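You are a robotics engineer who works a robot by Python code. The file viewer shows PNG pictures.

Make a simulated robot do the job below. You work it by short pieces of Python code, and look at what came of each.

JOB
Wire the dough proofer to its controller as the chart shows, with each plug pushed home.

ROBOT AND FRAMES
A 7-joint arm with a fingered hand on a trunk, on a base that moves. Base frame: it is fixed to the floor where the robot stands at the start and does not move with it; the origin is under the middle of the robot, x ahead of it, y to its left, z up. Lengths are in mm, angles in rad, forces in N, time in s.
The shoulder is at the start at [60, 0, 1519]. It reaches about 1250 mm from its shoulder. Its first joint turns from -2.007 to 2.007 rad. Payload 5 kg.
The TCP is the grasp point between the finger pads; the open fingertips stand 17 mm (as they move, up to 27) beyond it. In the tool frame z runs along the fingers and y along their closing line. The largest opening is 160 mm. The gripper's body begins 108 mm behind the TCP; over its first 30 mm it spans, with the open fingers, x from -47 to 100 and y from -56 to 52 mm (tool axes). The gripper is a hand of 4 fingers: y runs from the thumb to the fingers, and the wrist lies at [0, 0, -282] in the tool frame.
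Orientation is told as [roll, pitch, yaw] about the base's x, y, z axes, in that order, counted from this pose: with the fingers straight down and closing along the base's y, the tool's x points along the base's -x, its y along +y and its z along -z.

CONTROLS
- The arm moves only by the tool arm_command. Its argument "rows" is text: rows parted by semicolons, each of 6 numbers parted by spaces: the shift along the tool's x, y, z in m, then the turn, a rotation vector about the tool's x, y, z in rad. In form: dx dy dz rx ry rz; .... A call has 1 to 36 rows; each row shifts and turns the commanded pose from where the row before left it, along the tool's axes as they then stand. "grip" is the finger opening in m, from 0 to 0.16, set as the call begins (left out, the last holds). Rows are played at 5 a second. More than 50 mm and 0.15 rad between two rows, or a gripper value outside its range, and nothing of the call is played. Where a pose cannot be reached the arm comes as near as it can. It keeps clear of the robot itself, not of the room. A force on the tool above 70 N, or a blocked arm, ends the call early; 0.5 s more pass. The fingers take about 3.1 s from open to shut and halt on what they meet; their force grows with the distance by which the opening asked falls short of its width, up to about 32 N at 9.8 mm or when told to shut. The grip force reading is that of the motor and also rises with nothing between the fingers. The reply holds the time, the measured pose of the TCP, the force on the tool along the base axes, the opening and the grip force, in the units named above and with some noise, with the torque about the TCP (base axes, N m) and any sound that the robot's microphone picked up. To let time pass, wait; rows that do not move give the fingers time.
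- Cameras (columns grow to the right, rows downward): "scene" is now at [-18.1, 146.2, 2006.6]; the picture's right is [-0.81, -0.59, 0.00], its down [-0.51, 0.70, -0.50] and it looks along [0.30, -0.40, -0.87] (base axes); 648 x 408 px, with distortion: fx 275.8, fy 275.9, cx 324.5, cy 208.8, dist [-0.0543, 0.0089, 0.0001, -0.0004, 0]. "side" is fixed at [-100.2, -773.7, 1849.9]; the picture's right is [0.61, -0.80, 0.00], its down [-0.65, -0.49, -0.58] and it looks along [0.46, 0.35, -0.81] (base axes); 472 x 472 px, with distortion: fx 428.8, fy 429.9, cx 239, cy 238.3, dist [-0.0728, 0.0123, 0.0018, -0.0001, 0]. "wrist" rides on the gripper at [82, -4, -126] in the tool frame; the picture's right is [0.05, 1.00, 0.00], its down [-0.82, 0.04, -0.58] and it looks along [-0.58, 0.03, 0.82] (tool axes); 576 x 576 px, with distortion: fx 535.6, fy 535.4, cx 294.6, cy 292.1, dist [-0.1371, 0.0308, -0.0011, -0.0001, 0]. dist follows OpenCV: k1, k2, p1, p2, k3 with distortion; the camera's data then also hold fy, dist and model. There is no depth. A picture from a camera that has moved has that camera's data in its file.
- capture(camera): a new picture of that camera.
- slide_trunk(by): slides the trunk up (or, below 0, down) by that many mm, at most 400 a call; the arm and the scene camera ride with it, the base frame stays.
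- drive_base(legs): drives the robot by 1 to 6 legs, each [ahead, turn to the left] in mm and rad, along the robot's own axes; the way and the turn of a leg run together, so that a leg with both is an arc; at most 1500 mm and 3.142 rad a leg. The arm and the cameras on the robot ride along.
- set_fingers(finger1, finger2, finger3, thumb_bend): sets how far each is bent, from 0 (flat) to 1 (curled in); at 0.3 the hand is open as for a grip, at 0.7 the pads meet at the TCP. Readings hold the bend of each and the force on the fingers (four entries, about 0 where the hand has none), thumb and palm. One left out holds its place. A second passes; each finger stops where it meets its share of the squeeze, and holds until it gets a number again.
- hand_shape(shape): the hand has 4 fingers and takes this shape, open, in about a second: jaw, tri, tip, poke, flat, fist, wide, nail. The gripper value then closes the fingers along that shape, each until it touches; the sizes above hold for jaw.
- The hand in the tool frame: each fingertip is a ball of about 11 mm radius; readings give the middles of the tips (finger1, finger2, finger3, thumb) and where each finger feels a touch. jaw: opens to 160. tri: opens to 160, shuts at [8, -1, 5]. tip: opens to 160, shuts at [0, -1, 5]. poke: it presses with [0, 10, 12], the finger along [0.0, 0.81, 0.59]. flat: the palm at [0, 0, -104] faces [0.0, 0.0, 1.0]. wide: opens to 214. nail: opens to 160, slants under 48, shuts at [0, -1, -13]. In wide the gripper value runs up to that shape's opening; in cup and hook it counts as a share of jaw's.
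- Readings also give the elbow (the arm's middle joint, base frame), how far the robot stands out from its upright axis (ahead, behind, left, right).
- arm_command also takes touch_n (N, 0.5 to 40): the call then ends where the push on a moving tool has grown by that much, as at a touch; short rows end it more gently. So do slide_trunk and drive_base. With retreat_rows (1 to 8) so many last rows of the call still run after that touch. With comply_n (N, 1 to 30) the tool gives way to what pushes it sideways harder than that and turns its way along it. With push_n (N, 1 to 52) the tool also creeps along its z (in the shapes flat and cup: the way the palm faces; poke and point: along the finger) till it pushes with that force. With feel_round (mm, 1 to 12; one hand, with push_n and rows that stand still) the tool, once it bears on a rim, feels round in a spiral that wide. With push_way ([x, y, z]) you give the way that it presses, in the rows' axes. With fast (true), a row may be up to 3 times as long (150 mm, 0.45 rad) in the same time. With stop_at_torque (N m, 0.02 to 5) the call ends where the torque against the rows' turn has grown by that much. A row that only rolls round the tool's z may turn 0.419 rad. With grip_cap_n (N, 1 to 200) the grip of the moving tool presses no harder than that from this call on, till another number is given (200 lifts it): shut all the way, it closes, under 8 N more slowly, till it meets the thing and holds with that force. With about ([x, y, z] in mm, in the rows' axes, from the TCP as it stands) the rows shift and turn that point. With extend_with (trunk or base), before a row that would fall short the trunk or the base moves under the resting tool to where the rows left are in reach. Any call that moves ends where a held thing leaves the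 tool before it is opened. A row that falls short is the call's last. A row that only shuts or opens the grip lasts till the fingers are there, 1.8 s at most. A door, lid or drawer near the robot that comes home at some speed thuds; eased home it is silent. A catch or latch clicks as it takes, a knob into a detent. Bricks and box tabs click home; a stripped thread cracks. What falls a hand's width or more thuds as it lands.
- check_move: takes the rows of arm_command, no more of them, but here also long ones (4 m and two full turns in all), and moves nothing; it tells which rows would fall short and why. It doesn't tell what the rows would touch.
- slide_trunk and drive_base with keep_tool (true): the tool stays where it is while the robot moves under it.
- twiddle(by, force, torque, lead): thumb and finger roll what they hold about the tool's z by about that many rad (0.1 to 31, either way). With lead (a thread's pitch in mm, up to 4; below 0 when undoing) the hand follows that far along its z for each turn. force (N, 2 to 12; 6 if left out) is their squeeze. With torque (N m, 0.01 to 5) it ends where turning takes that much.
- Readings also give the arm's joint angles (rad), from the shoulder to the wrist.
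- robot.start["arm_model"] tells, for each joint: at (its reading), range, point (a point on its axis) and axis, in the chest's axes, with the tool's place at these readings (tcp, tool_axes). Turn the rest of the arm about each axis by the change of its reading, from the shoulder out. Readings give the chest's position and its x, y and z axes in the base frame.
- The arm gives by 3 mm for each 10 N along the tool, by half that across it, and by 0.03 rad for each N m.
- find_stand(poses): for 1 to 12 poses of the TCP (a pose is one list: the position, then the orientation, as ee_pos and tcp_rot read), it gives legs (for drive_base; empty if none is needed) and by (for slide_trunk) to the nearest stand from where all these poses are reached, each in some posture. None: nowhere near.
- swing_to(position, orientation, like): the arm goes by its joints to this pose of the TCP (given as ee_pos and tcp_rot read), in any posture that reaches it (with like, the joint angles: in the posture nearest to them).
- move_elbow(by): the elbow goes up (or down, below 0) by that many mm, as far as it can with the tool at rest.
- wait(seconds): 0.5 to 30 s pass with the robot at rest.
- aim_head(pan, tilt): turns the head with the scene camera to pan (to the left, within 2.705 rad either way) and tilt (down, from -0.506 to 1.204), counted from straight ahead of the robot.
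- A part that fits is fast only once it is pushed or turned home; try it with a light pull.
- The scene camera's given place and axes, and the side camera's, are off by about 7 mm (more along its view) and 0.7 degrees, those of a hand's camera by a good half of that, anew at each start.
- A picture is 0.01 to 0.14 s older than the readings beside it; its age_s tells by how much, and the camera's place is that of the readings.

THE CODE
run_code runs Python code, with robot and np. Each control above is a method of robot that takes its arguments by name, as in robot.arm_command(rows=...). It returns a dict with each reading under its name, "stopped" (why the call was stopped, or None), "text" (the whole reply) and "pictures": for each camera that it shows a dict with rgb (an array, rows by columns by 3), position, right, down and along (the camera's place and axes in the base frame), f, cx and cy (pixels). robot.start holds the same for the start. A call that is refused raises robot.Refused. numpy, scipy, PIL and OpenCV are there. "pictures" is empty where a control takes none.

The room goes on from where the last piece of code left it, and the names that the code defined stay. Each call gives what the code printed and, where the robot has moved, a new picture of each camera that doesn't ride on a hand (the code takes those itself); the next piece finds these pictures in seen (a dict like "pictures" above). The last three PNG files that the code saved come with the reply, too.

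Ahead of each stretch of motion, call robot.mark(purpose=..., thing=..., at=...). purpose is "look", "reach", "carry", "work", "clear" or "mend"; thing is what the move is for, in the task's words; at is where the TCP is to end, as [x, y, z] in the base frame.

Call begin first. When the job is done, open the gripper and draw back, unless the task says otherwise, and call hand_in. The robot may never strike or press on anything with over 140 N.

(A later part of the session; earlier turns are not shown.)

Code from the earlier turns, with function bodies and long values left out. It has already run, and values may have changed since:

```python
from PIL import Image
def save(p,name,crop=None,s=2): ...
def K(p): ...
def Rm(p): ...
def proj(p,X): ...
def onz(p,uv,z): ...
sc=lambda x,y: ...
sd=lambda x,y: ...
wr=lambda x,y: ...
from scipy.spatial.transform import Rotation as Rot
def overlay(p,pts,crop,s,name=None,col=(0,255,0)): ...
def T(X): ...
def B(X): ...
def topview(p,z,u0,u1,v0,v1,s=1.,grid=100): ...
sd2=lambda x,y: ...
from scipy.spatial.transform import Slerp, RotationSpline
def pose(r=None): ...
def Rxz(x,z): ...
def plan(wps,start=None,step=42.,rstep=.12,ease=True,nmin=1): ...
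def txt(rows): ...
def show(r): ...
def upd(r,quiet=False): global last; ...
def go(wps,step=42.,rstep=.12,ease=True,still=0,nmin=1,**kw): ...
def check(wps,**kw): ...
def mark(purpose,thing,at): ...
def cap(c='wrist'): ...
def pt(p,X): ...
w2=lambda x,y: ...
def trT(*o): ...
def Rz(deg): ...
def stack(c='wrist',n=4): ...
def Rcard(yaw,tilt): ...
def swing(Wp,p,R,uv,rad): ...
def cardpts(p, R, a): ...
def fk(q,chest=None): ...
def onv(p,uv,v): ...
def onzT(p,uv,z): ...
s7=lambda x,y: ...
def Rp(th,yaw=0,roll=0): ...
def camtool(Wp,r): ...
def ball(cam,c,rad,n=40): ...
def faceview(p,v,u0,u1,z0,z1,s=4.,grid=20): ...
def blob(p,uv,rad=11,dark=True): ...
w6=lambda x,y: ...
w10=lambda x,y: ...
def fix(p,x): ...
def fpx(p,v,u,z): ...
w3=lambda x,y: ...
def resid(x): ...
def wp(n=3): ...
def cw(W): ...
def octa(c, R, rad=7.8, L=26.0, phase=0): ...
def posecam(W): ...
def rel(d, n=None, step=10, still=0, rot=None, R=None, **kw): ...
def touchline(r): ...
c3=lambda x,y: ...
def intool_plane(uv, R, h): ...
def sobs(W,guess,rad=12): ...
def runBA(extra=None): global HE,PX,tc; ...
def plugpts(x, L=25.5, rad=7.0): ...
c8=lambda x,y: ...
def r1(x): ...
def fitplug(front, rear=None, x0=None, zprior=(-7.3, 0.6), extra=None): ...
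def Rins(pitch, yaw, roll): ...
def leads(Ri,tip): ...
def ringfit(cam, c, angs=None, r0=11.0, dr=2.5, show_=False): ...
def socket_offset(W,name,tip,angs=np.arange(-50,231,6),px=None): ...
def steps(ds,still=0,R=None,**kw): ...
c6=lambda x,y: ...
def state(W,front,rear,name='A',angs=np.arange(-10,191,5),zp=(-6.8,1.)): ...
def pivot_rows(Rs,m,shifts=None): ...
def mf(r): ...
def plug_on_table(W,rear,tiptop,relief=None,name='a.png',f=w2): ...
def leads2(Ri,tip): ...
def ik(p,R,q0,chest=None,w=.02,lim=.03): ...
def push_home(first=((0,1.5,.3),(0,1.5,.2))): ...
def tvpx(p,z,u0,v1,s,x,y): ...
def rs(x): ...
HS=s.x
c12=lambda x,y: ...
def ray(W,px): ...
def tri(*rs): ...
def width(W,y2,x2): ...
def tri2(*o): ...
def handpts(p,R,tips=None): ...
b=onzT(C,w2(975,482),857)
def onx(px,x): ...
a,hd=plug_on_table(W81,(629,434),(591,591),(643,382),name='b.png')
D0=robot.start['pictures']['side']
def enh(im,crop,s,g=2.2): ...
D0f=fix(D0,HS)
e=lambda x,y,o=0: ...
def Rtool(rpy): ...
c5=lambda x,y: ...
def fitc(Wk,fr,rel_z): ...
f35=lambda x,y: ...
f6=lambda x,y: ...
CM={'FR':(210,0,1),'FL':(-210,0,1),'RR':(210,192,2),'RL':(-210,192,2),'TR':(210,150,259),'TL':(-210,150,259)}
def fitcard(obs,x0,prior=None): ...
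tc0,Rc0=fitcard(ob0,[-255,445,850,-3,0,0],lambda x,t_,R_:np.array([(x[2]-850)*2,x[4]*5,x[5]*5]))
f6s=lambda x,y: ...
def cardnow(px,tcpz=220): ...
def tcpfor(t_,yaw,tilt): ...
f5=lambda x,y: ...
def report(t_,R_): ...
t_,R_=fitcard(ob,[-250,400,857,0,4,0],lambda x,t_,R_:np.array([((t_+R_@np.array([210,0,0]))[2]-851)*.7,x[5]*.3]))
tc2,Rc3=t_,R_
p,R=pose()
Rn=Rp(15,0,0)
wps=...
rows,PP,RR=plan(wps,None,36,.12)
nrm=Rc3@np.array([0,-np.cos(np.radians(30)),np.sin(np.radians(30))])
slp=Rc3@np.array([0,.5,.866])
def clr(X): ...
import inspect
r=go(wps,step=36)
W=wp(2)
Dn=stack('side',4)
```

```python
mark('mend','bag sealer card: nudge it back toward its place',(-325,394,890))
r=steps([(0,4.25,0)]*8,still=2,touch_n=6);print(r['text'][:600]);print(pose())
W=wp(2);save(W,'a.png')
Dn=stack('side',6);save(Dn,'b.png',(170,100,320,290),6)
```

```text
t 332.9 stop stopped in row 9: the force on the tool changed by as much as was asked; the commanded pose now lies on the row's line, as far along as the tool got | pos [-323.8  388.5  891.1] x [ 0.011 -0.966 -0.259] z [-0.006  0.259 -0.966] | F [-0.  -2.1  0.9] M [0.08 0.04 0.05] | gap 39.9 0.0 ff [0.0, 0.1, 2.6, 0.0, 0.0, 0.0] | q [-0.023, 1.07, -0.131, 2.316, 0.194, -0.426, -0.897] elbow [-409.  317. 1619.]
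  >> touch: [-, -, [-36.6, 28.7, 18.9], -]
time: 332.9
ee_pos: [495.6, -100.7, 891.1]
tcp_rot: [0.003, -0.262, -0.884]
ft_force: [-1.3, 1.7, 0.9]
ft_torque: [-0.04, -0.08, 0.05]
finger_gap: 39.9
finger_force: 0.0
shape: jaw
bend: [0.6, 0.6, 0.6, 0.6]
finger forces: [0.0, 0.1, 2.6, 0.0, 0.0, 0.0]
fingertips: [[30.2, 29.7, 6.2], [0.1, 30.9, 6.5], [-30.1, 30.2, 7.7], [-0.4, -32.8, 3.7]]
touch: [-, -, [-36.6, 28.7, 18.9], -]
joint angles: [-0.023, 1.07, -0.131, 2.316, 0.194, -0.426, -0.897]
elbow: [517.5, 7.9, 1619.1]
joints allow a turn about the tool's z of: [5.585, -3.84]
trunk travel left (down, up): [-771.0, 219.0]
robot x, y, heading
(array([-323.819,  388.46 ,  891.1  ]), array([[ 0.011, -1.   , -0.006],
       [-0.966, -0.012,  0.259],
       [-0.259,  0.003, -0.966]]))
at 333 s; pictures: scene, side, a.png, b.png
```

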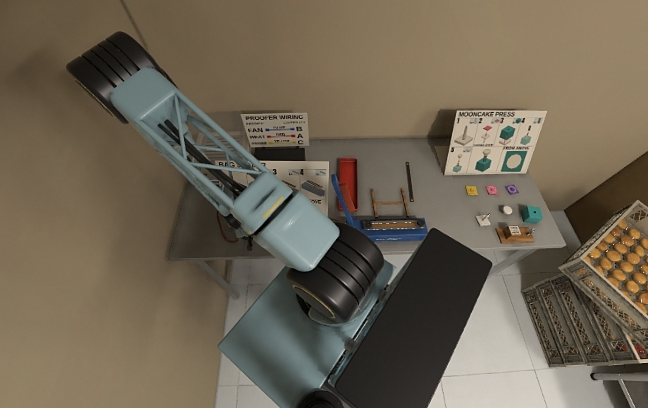

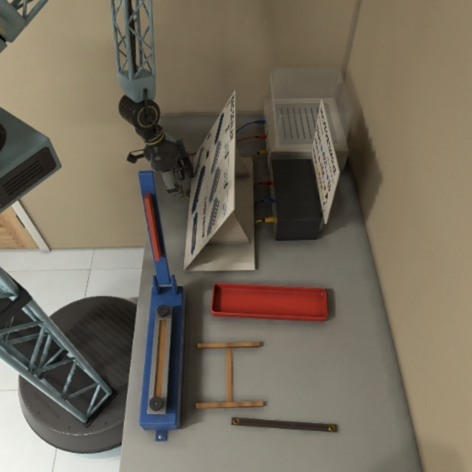

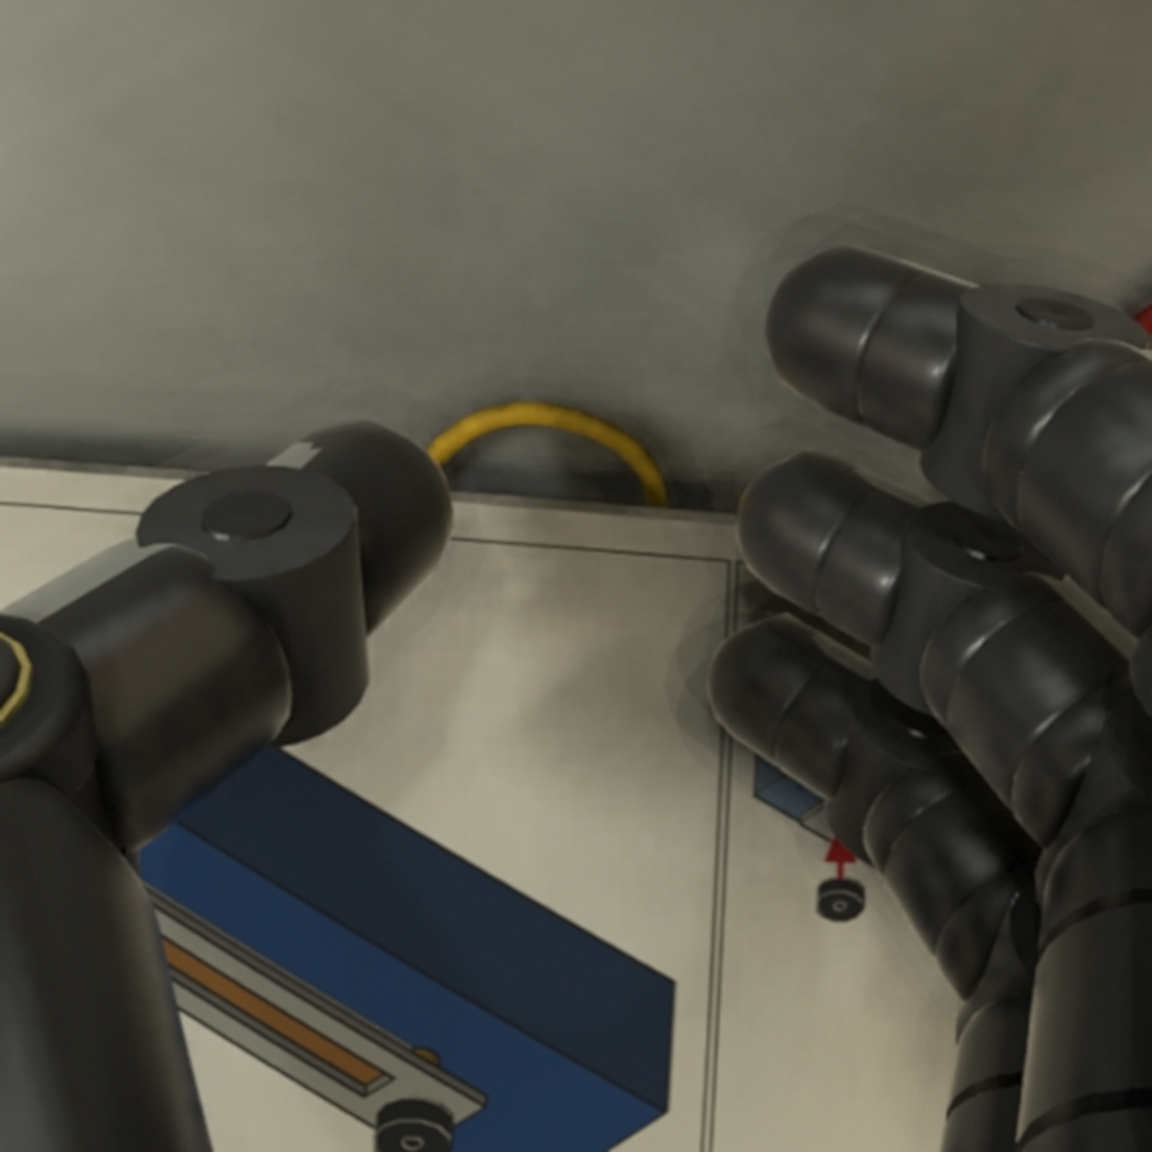

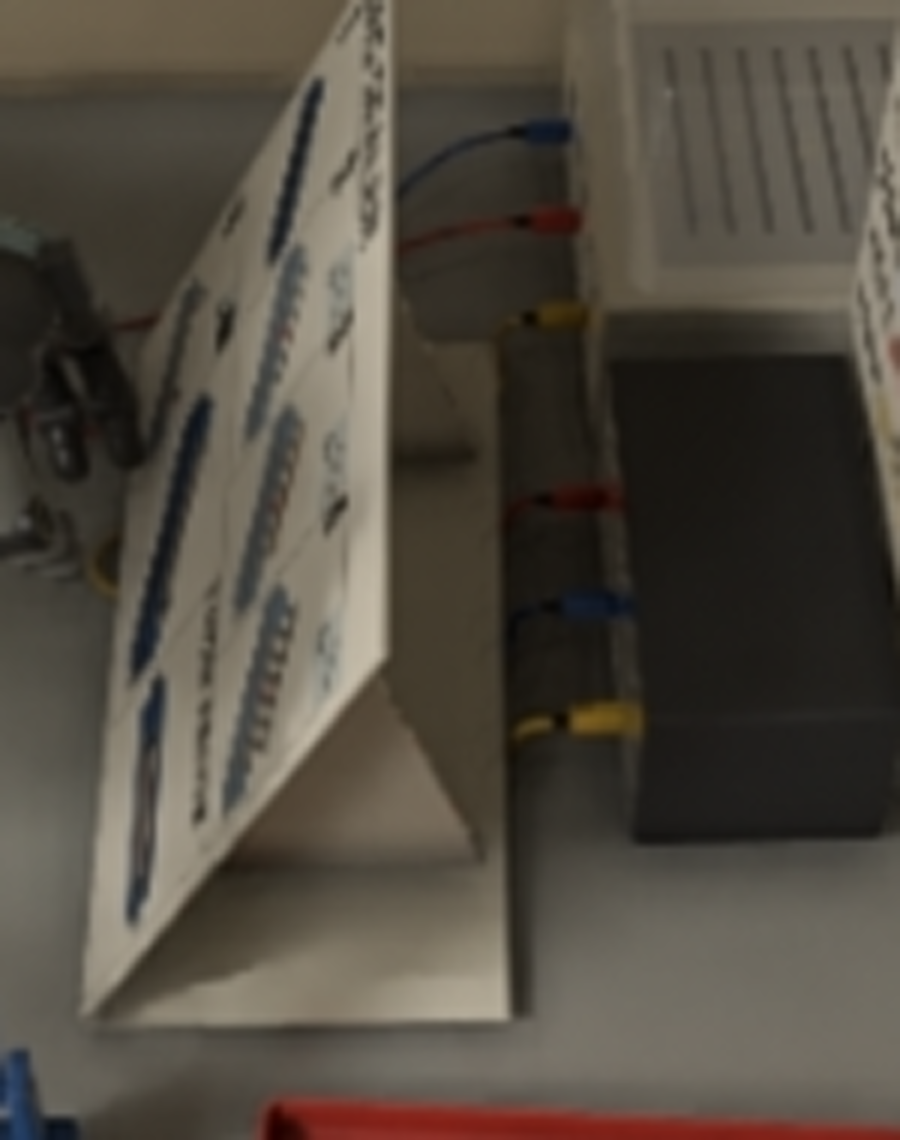

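```python
print(CM)
Dx=fix(Dn,HS)
def meas(Dx,pk):
    ob=[(Dx,k,f6s(*q),1) for k,q in pk.items()]
    t_,R_=fitcard(ob,[-250,400,857,0,4,0],lambda x,t_,R_:np.array([((t_+R_@np.array([210,0,0]))[2]-851)*.7,x[5]*.3])); report(t_,R_);return t_,R_
tq,Rq=meas(Dx,dict(FR=(82,1020),RR=(512,1018),TR=(387,656),FL=(140,348)))
save(Dn,'b.png',(170,80,320,290),5)
```

```text
{'FR': (210, 0, 1), 'FL': (-210, 0, 1), 'RR': (210, 192, 2), 'RL': (-210, 192, 2), 'TR': (210, 150, 259), 'TL': (-210, 150, 259)}
fit [-250.4  409.1  854.8   -1.4    2.2    0.9] res 0.93
FR [-40. 404. 852.] moved 29.0
FL [-460.  414.  859.] moved 39.0
RR [-36. 596. 861.] moved 30.0
RL [-455.  606.  868.] moved 41.0
TR [ -33.  544. 1116.] moved 40.0
TL [-452.  554. 1123.] moved 50.0
front centre [  3. -33.   5.] 34.0
base centre [  1. -33.   8.] 34.0
mass centre [  3. -37.   8.] 38.0
box centre [  3. -39.   8.] 40.0
face centre [  4. -39.   8.] 39.0
at 333 s; pictures: b.png
```

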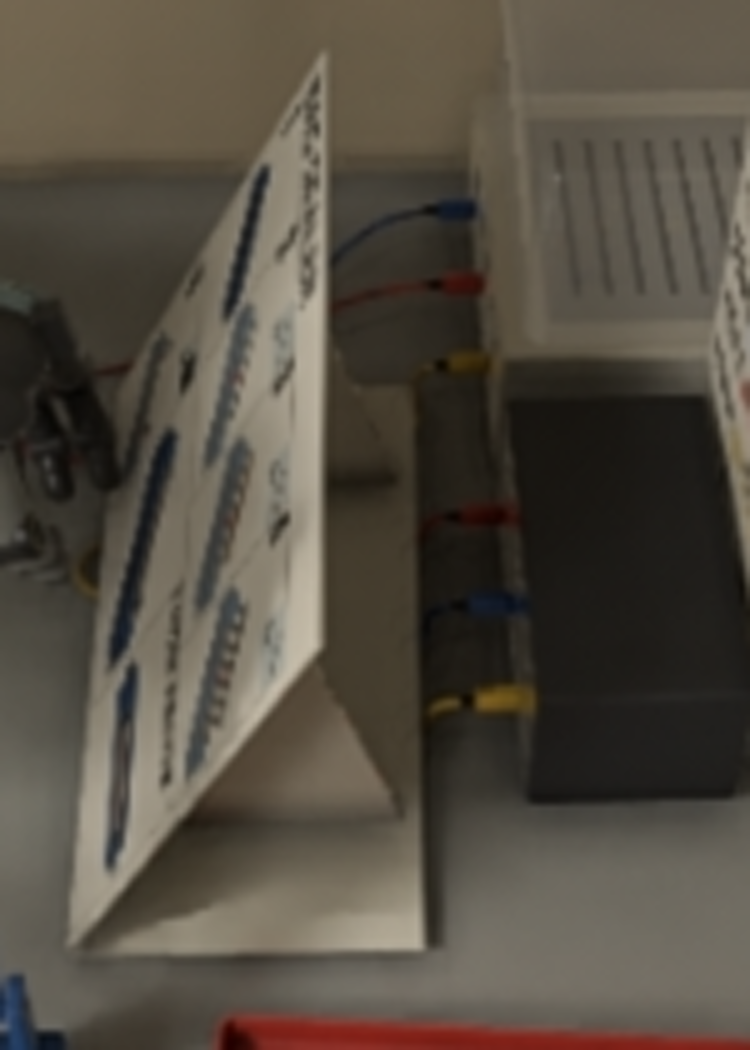

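```python
mark('clear','bag sealer card',(-324,368,896))
r=steps([(0,-1.5,.3),(0,-2,.5),(0,-2.5,.5),(0,-3,.7),(0,-5,1),(0,-6,2)],still=2);print(r['text'][:300]);print(pose())
W=wp(2);save(W,'a.png')
Dn=stack('side',6);save(Dn,'b.png',(170,100,320,290),6)
```

```text
t 334.6 stop None | pos [-326.6  367.9  895.2] x [ 0.009 -0.966 -0.259] z [-0.005  0.259 -0.966] | F [-0.  -0.4 -0.5] M [0.   0.02 0.  ] | gap 40.5 0.0 ff [0.0, 0.0, 0.1, 0.0, 0.1, 0.1] | q [-0.056, 1.065, -0.124, 2.347, 0.218, -0.445, -0.883] elbow [-416.  307. 1620.]
time: 334.6
ee_pos: [484.9, -82.9, 895.2]
tcp_rot: [0.003, -0.262, -0.886]
ft_force: [-0.2, 0.3, -0.5]
mean force: [-0.12, -0.13, 0.17]
ft_torque: [0.01, -0.02, 0.0]
finger_gap: 40.5
finger_force: 0.0
shape: jaw
bend: [0.6, 0.6, 0.6, 0.6]
finger forces: [0.0, 0.0, 0.1, 0.0, 0.1, 0.1]
fingertips: [[3
(array([-326.598,  367.878,  895.2  ]), array([[ 0.009, -1.   , -0.005],
       [-0.966, -0.01 ,  0.259],
       [-0.259,  0.003, -0.966]]))
at 335 s; pictures: scene, side, a.png, b.png
```

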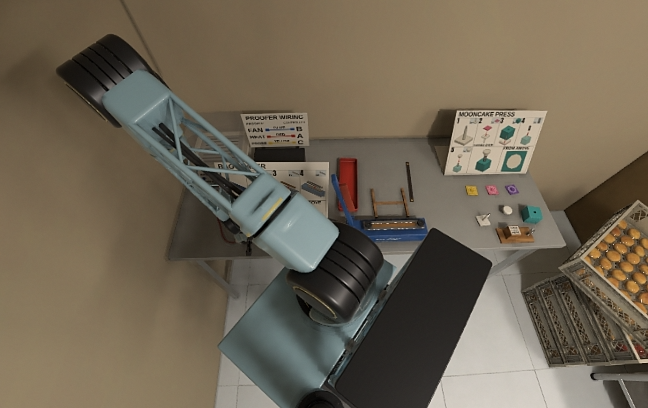

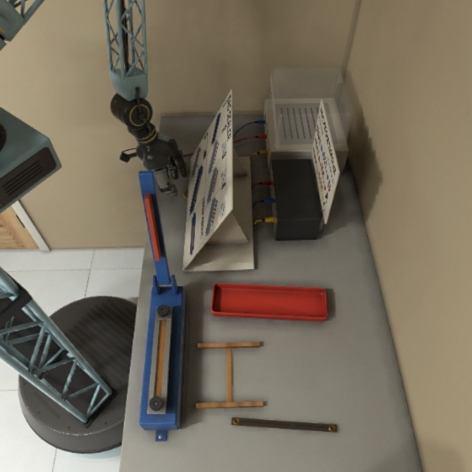

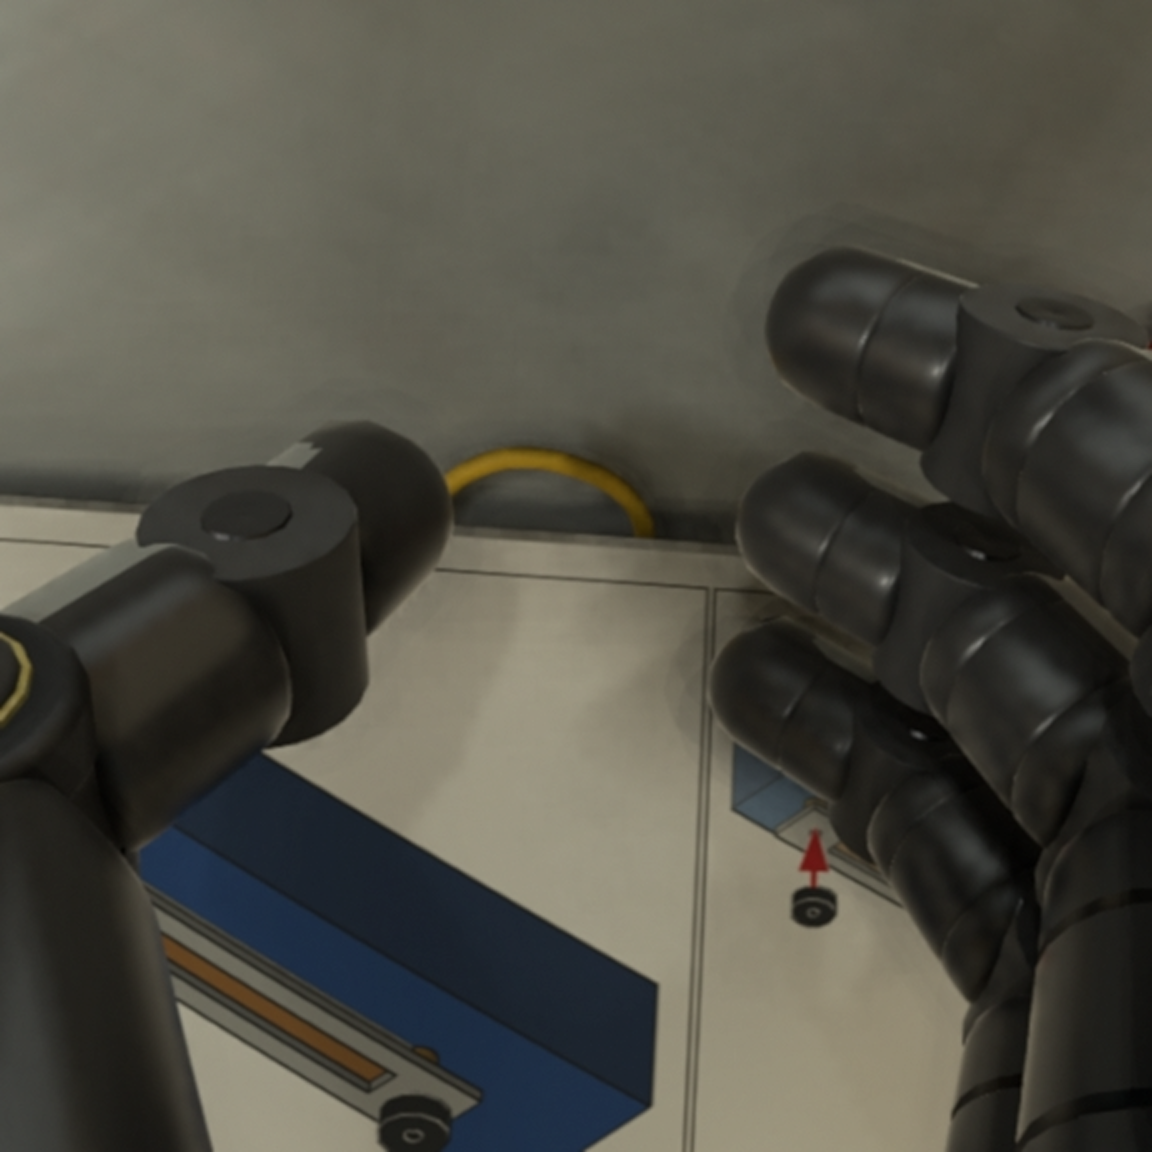

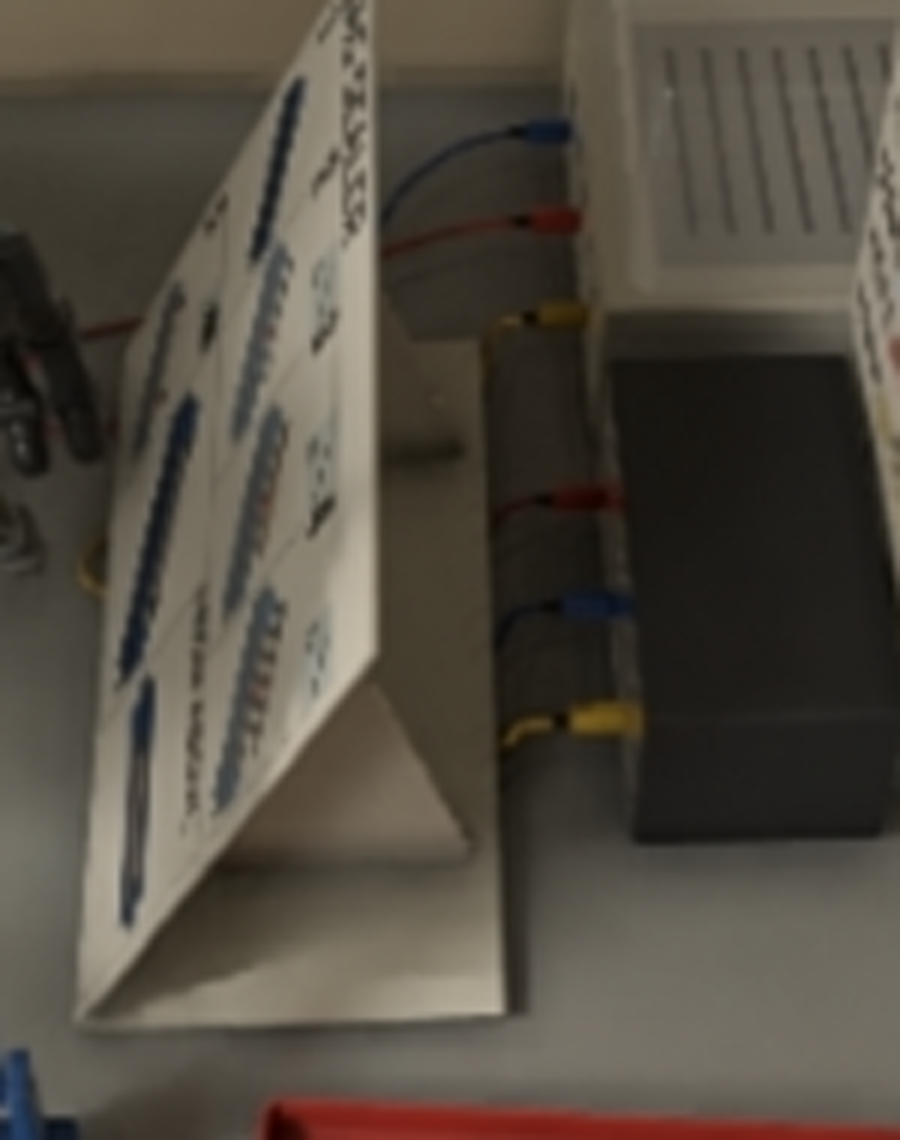

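```python
Dx=fix(Dn,HS)
tq,Rq=meas(Dx,dict(FR=(75,1022),RR=(504,1012),TR=(377,655),FL=(126,346)))
print(tc0, CM)
save(D0,'c.png',(170,80,320,290),5)
save(Dn,'b.png',(170,80,320,290),5)
```

```text
fit [-250.3  403.7  855.6   -0.8    2.4    1.2] res 0.65
FR [-40. 401. 852.] moved 32.0
FL [-460.  406.  861.] moved 47.0
RR [-38. 593. 861.] moved 34.0
RL [-457.  598.  870.] moved 49.0
TR [ -33.  540. 1116.] moved 44.0
TL [-453.  546. 1125.] moved 59.0
front centre [  3. -39.   6.] 39.0
base centre [  0. -39.  10.] 40.0
mass centre [  2. -42.   9.] 43.0
box centre [  3. -44.   9.] 45.0
face centre [  3. -44.   9.] 45.0
[-253.434  442.568  850.037] {'FR': (210, 0, 1), 'FL': (-210, 0, 1), 'RR': (210, 192, 2), 'RL': (-210, 192, 2), 'TR': (210, 150, 259), 'TL': (-210, 150, 259)}
at 335 s; pictures: c.png, b.png
```

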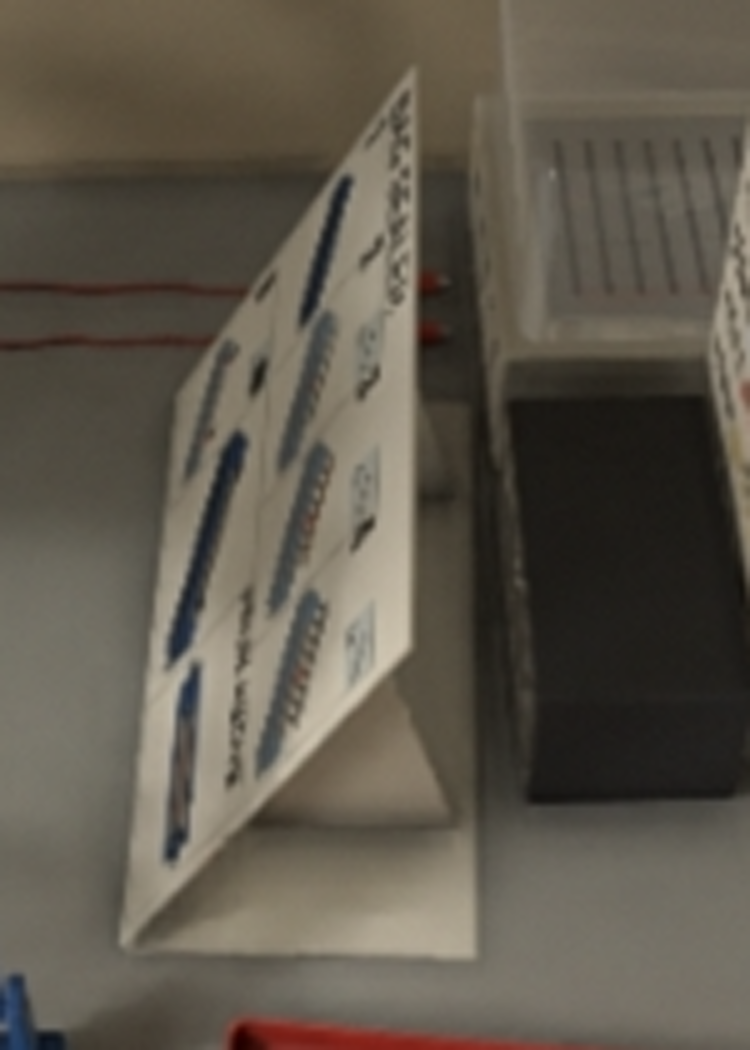

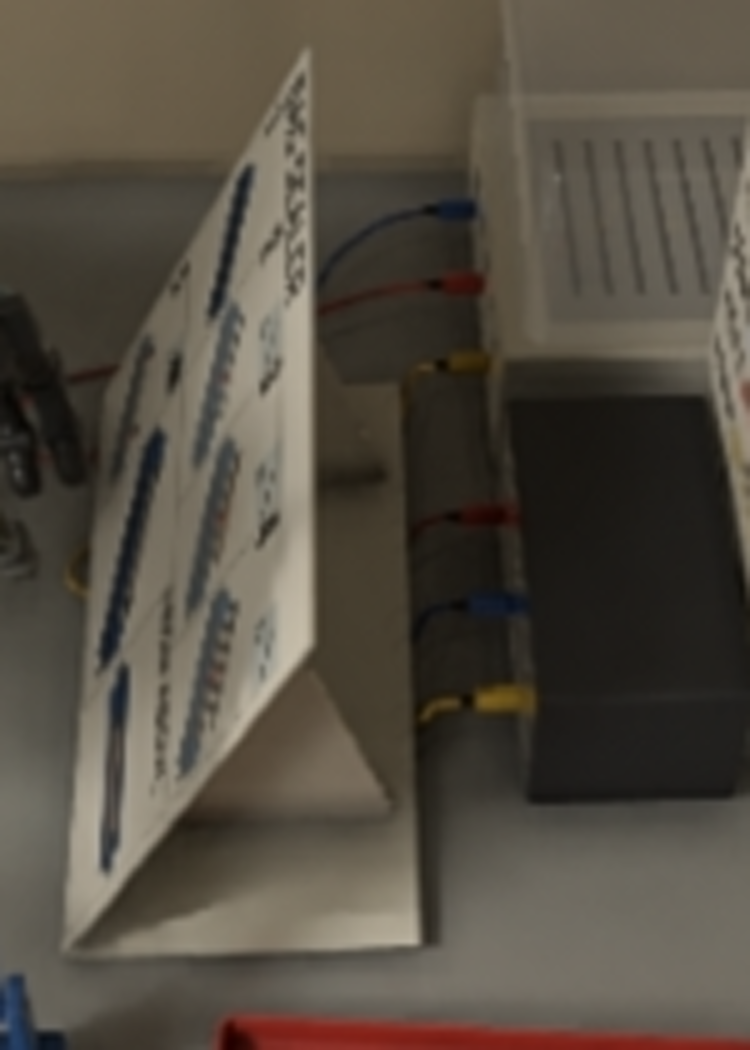

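```python
g5=lambda x,y:(170+(x+.5)/5-.5,80+(y+.5)/5-.5)
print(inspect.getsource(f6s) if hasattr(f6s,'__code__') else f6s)
def m6(Dx,pk,x0):
    ob=[(Dx,k,g5(*q),1) for k,q in pk.items()]
    return fitcard(ob,x0)
tA,RA=m6(D0f,dict(TL=(413,67),TR=(412,648),FR=(122,942),RR=(475,958),FL=(176,392),RL=(468,403)),[-250,440,850,0,0,0])
tB_,RB_=m6(Dx,dict(TL=(308,47),TR=(315,645),FR=(64,950),RR=(420,945),FL=(105,390),RL=(400,383)),[-250,400,850,0,0,0])
for n,c in[('front centre',(0,0,0)),('base centre',(0,96,0)),('mass centre',(0,90,80)),('box centre',(0,96,130)),('face centre',(0,75,130))]:
    e_=tB_+RB_@np.array(c,float)-tA-RA@np.array(c,float);print(n,e_.round(0),np.linalg.norm(e_).round(1))
Wa=W;Da=Dn
r=upd(robot.wait(seconds=4))
W=wp(2);Dn=stack('side',6)
import cv2
def shift(A,Bb,box):
    x0,y0,x1,y1=box
    a=np.float32(A['rgb'][y0:y1,x0:x1].mean(2));b=np.float32(Bb['rgb'][y0:y1,x0:x1].mean(2))
    M=np.eye(2,3,dtype=np.float32)
    cc,M=cv2.findTransformECC(a,b,M,cv2.MOTION_TRANSLATION,(3,100,1e-6),None,3);return M[:,2].round(2),round(cc,3)
print('wrist card',shift(Wa,W,(150,400,340,570)),'side card',shift(Da,Dn,(185,150,255,275)),'side ctrl',shift(Da,Dn,(275,150,340,250)))
save(Dn,'b.png',(170,80,320,290),5)
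```

```text
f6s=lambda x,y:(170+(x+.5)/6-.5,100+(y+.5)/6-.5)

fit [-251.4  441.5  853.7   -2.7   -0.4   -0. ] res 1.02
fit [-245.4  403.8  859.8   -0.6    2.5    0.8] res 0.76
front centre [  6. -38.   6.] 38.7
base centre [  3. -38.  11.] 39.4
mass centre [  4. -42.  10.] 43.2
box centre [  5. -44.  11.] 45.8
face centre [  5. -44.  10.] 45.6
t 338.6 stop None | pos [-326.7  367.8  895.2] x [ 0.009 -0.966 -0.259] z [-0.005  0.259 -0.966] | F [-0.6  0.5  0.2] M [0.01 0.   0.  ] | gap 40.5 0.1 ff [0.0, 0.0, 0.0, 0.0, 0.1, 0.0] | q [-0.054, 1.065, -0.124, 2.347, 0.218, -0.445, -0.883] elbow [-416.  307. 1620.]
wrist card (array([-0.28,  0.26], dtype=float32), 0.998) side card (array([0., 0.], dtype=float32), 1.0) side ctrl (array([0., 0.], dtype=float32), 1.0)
at 339 s; pictures: scene, side, b.png
```

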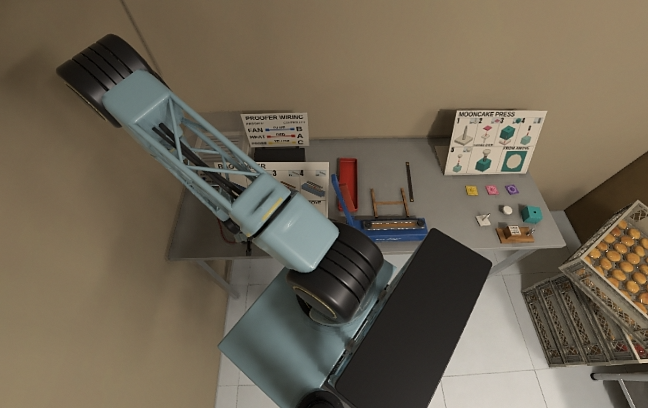

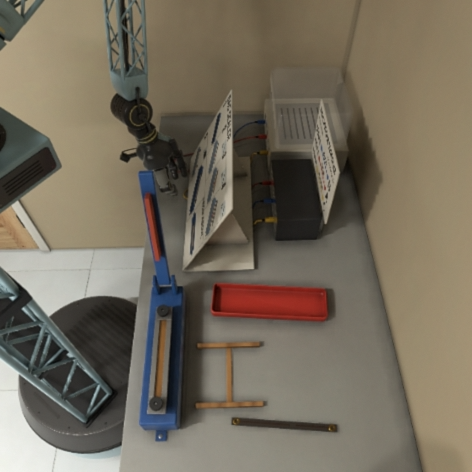

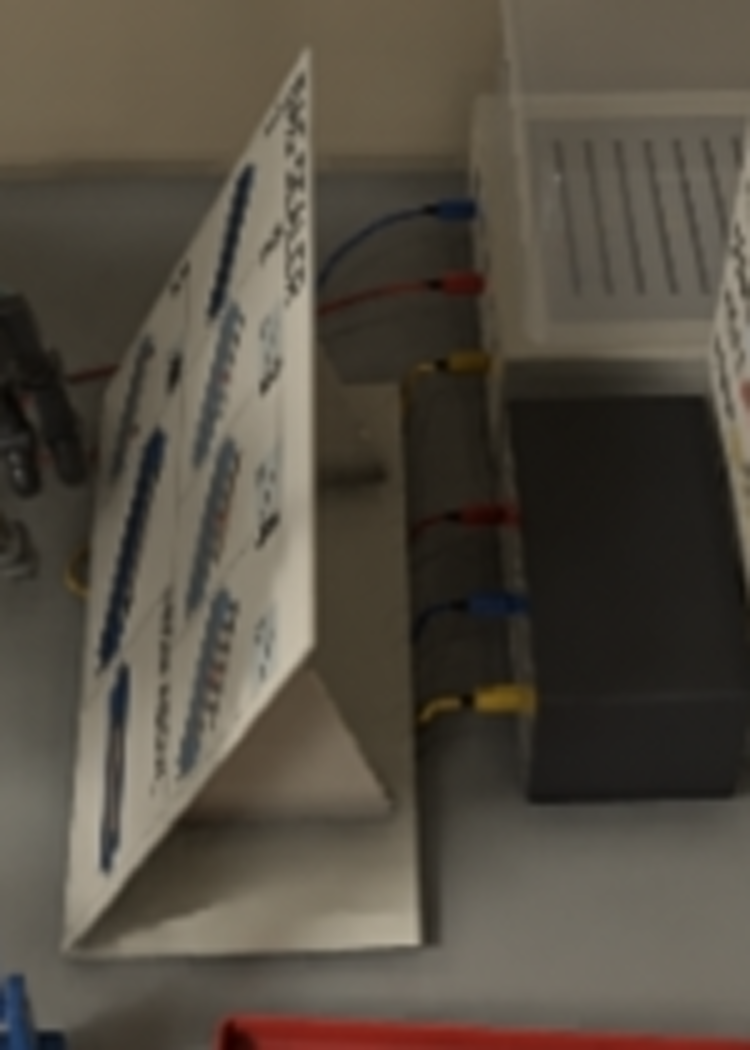

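```python
p_,R_n=pose()
wps=[((-327,345,965),R_n),((-330,310,1110),R_n)]
check(wps)
mark('clear','hand clear of the wiring and the card',(-330,310,1110))
r=go(wps,step=30,grip=0.12,still=2);print(r['text'][:400]);print(pose())
Dn=stack('side',8);save(Dn,'b.png',(225,105,300,240),8)
Sn=stack('scene',6);save(Sn,'c.png',(150,90,450,290),4)
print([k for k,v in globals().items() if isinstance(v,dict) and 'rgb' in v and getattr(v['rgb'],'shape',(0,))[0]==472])
```

```text
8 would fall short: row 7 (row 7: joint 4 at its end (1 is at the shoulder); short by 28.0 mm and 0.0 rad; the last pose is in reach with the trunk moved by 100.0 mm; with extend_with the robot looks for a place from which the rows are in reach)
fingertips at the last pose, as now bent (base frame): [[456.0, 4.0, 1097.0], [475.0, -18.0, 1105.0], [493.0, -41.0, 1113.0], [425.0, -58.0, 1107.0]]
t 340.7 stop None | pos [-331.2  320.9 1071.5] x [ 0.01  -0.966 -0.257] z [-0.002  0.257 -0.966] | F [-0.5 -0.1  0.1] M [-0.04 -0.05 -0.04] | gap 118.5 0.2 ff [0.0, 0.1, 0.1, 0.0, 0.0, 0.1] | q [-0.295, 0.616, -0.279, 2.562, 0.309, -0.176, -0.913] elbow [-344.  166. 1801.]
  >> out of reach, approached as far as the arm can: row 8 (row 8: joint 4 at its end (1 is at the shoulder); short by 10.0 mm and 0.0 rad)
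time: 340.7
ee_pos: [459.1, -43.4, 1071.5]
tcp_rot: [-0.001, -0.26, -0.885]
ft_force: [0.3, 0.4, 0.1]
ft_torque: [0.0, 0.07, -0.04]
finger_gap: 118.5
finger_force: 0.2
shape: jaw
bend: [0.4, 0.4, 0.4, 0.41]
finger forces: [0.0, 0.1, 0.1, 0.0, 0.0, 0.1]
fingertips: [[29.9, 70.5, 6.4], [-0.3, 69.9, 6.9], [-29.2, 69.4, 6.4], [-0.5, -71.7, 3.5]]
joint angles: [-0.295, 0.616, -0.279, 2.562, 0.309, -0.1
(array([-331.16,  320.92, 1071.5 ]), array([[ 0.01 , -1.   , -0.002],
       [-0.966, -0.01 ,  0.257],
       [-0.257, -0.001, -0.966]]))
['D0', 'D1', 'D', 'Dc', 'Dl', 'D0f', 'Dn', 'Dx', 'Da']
at 341 s; pictures: scene, side, b.png, c.png
```

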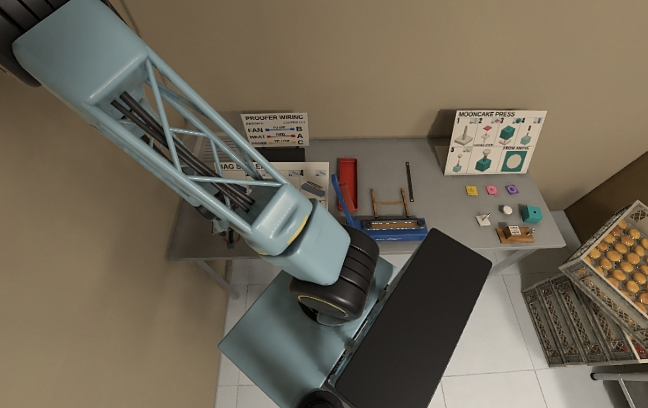

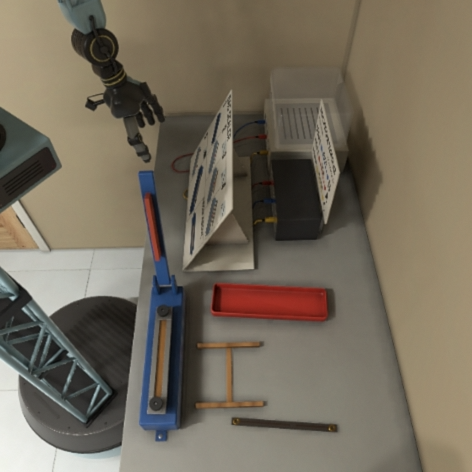

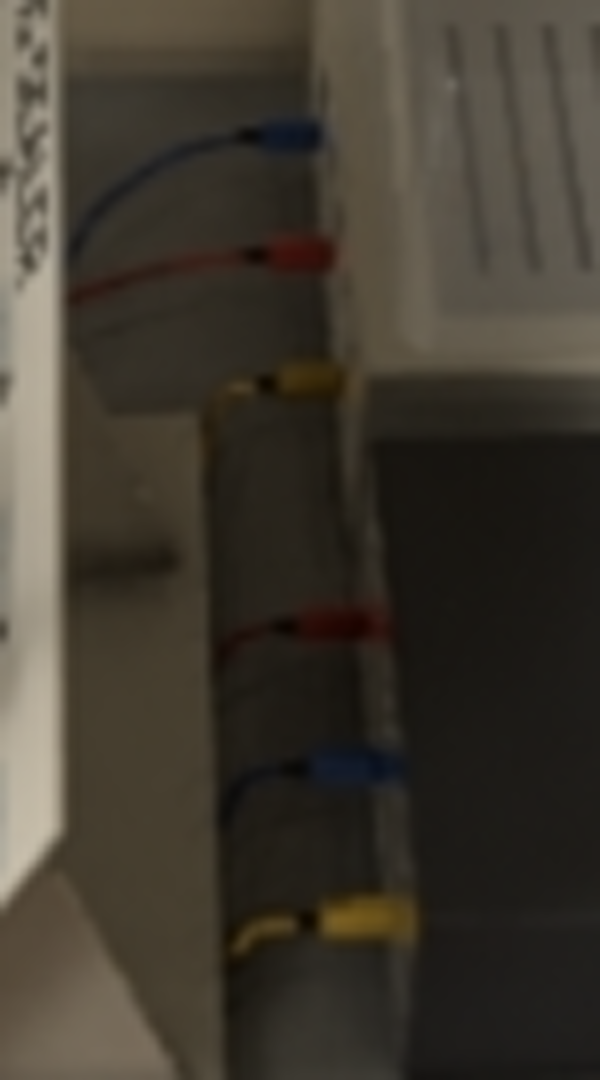

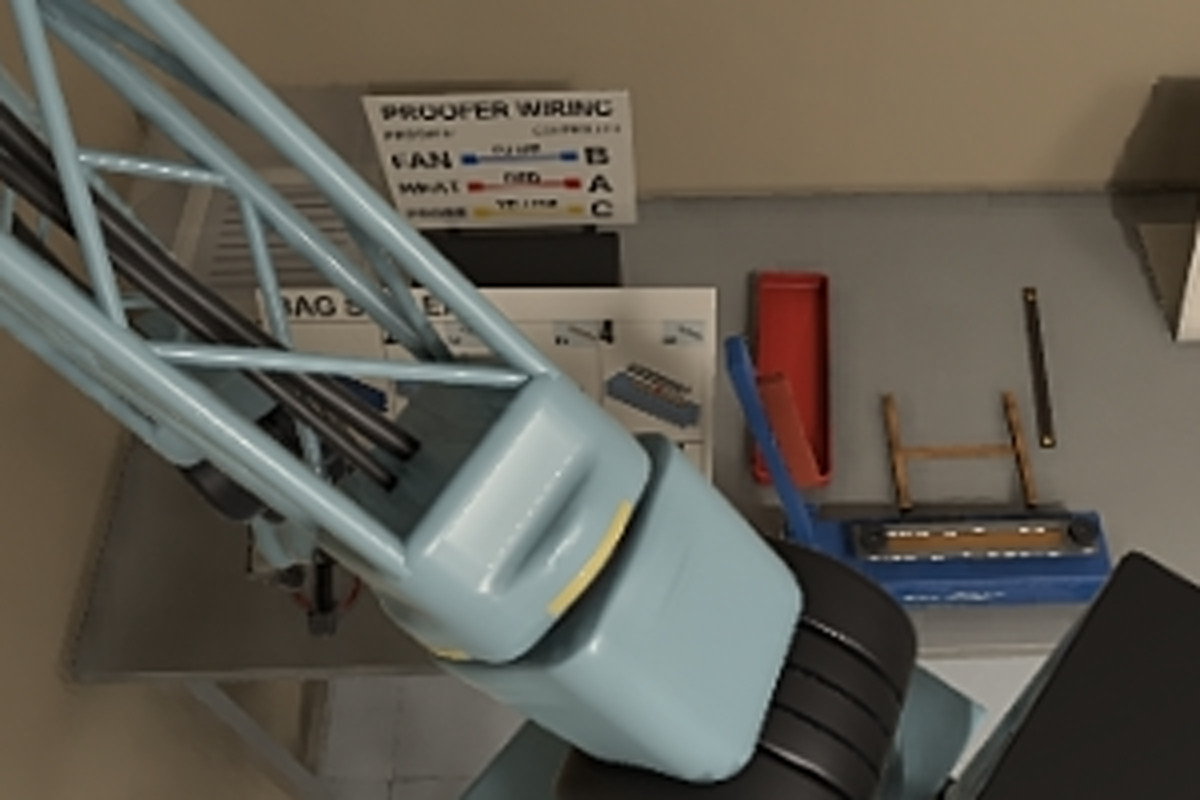

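```python
Dx=fix(Dn,HS)
g8=lambda x,y:(225+(x+.5)/8-.5,105+(y+.5)/8-.5)
for n,q in dict(FAN=(260,135),HEAT=(269,256),PROBE=(278,383),A=(299,626),B=(309,768),C=(321,920)).items():
    print(n,'rear of plug body',np.round(onzT(Dx,*g8(*q),894),1))
from PIL import Image
a=np.clip(D0['rgb'],0,255).astype(np.uint8);b=np.clip(Dn['rgb'],0,255).astype(np.uint8)
Image.fromarray(np.hstack([a,b])).resize((1888,944),Image.BICUBIC).save('a.png')
ims=[]
for k in ('D1','D','Dc','Dl','Dn'):
    x=np.clip(globals()[k]['rgb'][105:240,235:295]*1.4,0,255).astype(np.uint8)
    ims.append(np.array(Image.fromarray(x).resize((360,810),Image.BICUBIC)))
Image.fromarray(np.hstack(ims)).save('b.png')
```

```text
Traceback (most recent call last):
  File "code185", line 4, in <module>
    print(n,'rear of plug body',np.round(onzT(Dx,*g8(*q),894),1))
                                         ~~~~^^^^^^^^^^^^^^^^
TypeError: onzT() takes 3 positional arguments but 4 were given
at 341 s; pictures: none, as the robot has not moved
```

```python
for n,q in dict(FAN=(260,135),HEAT=(269,256),PROBE=(278,383),A=(299,626),B=(309,768),C=(321,920)).items():
    print(n,'rear of plug body',np.round(onzT(Dx,g8(*q),894),1))
from PIL import Image
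a=np.clip(D0['rgb'],0,255).astype(np.uint8);b=np.clip(Dn['rgb'],0,255).astype(np.uint8)
Image.fromarray(np.hstack([a,b])).resize((1888,944),Image.BICUBIC).save('a.png')
ims=[]
for k in ('D1','D','Dc','Dl','Dn'):
    x=np.clip(globals()[k]['rgb'][105:240,235:295]*1.4,0,255).astype(np.uint8)
    ims.append(np.array(Image.fromarray(x).resize((360,810),Image.BICUBIC)))
Image.fromarray(np.hstack(ims)).save('b.png')
```

```text
FAN rear of plug body [-596.2  628.8  894. ]
HEAT rear of plug body [-519.8  628.8  894. ]
PROBE rear of plug body [-444.7  628.6  894. ]
A rear of plug body [-313.8  629.8  894. ]
B rear of plug body [-244.1  629.6  894. ]
C rear of plug body [-174.3  629.9  894. ]
at 341 s; pictures: a.png, b.png
```

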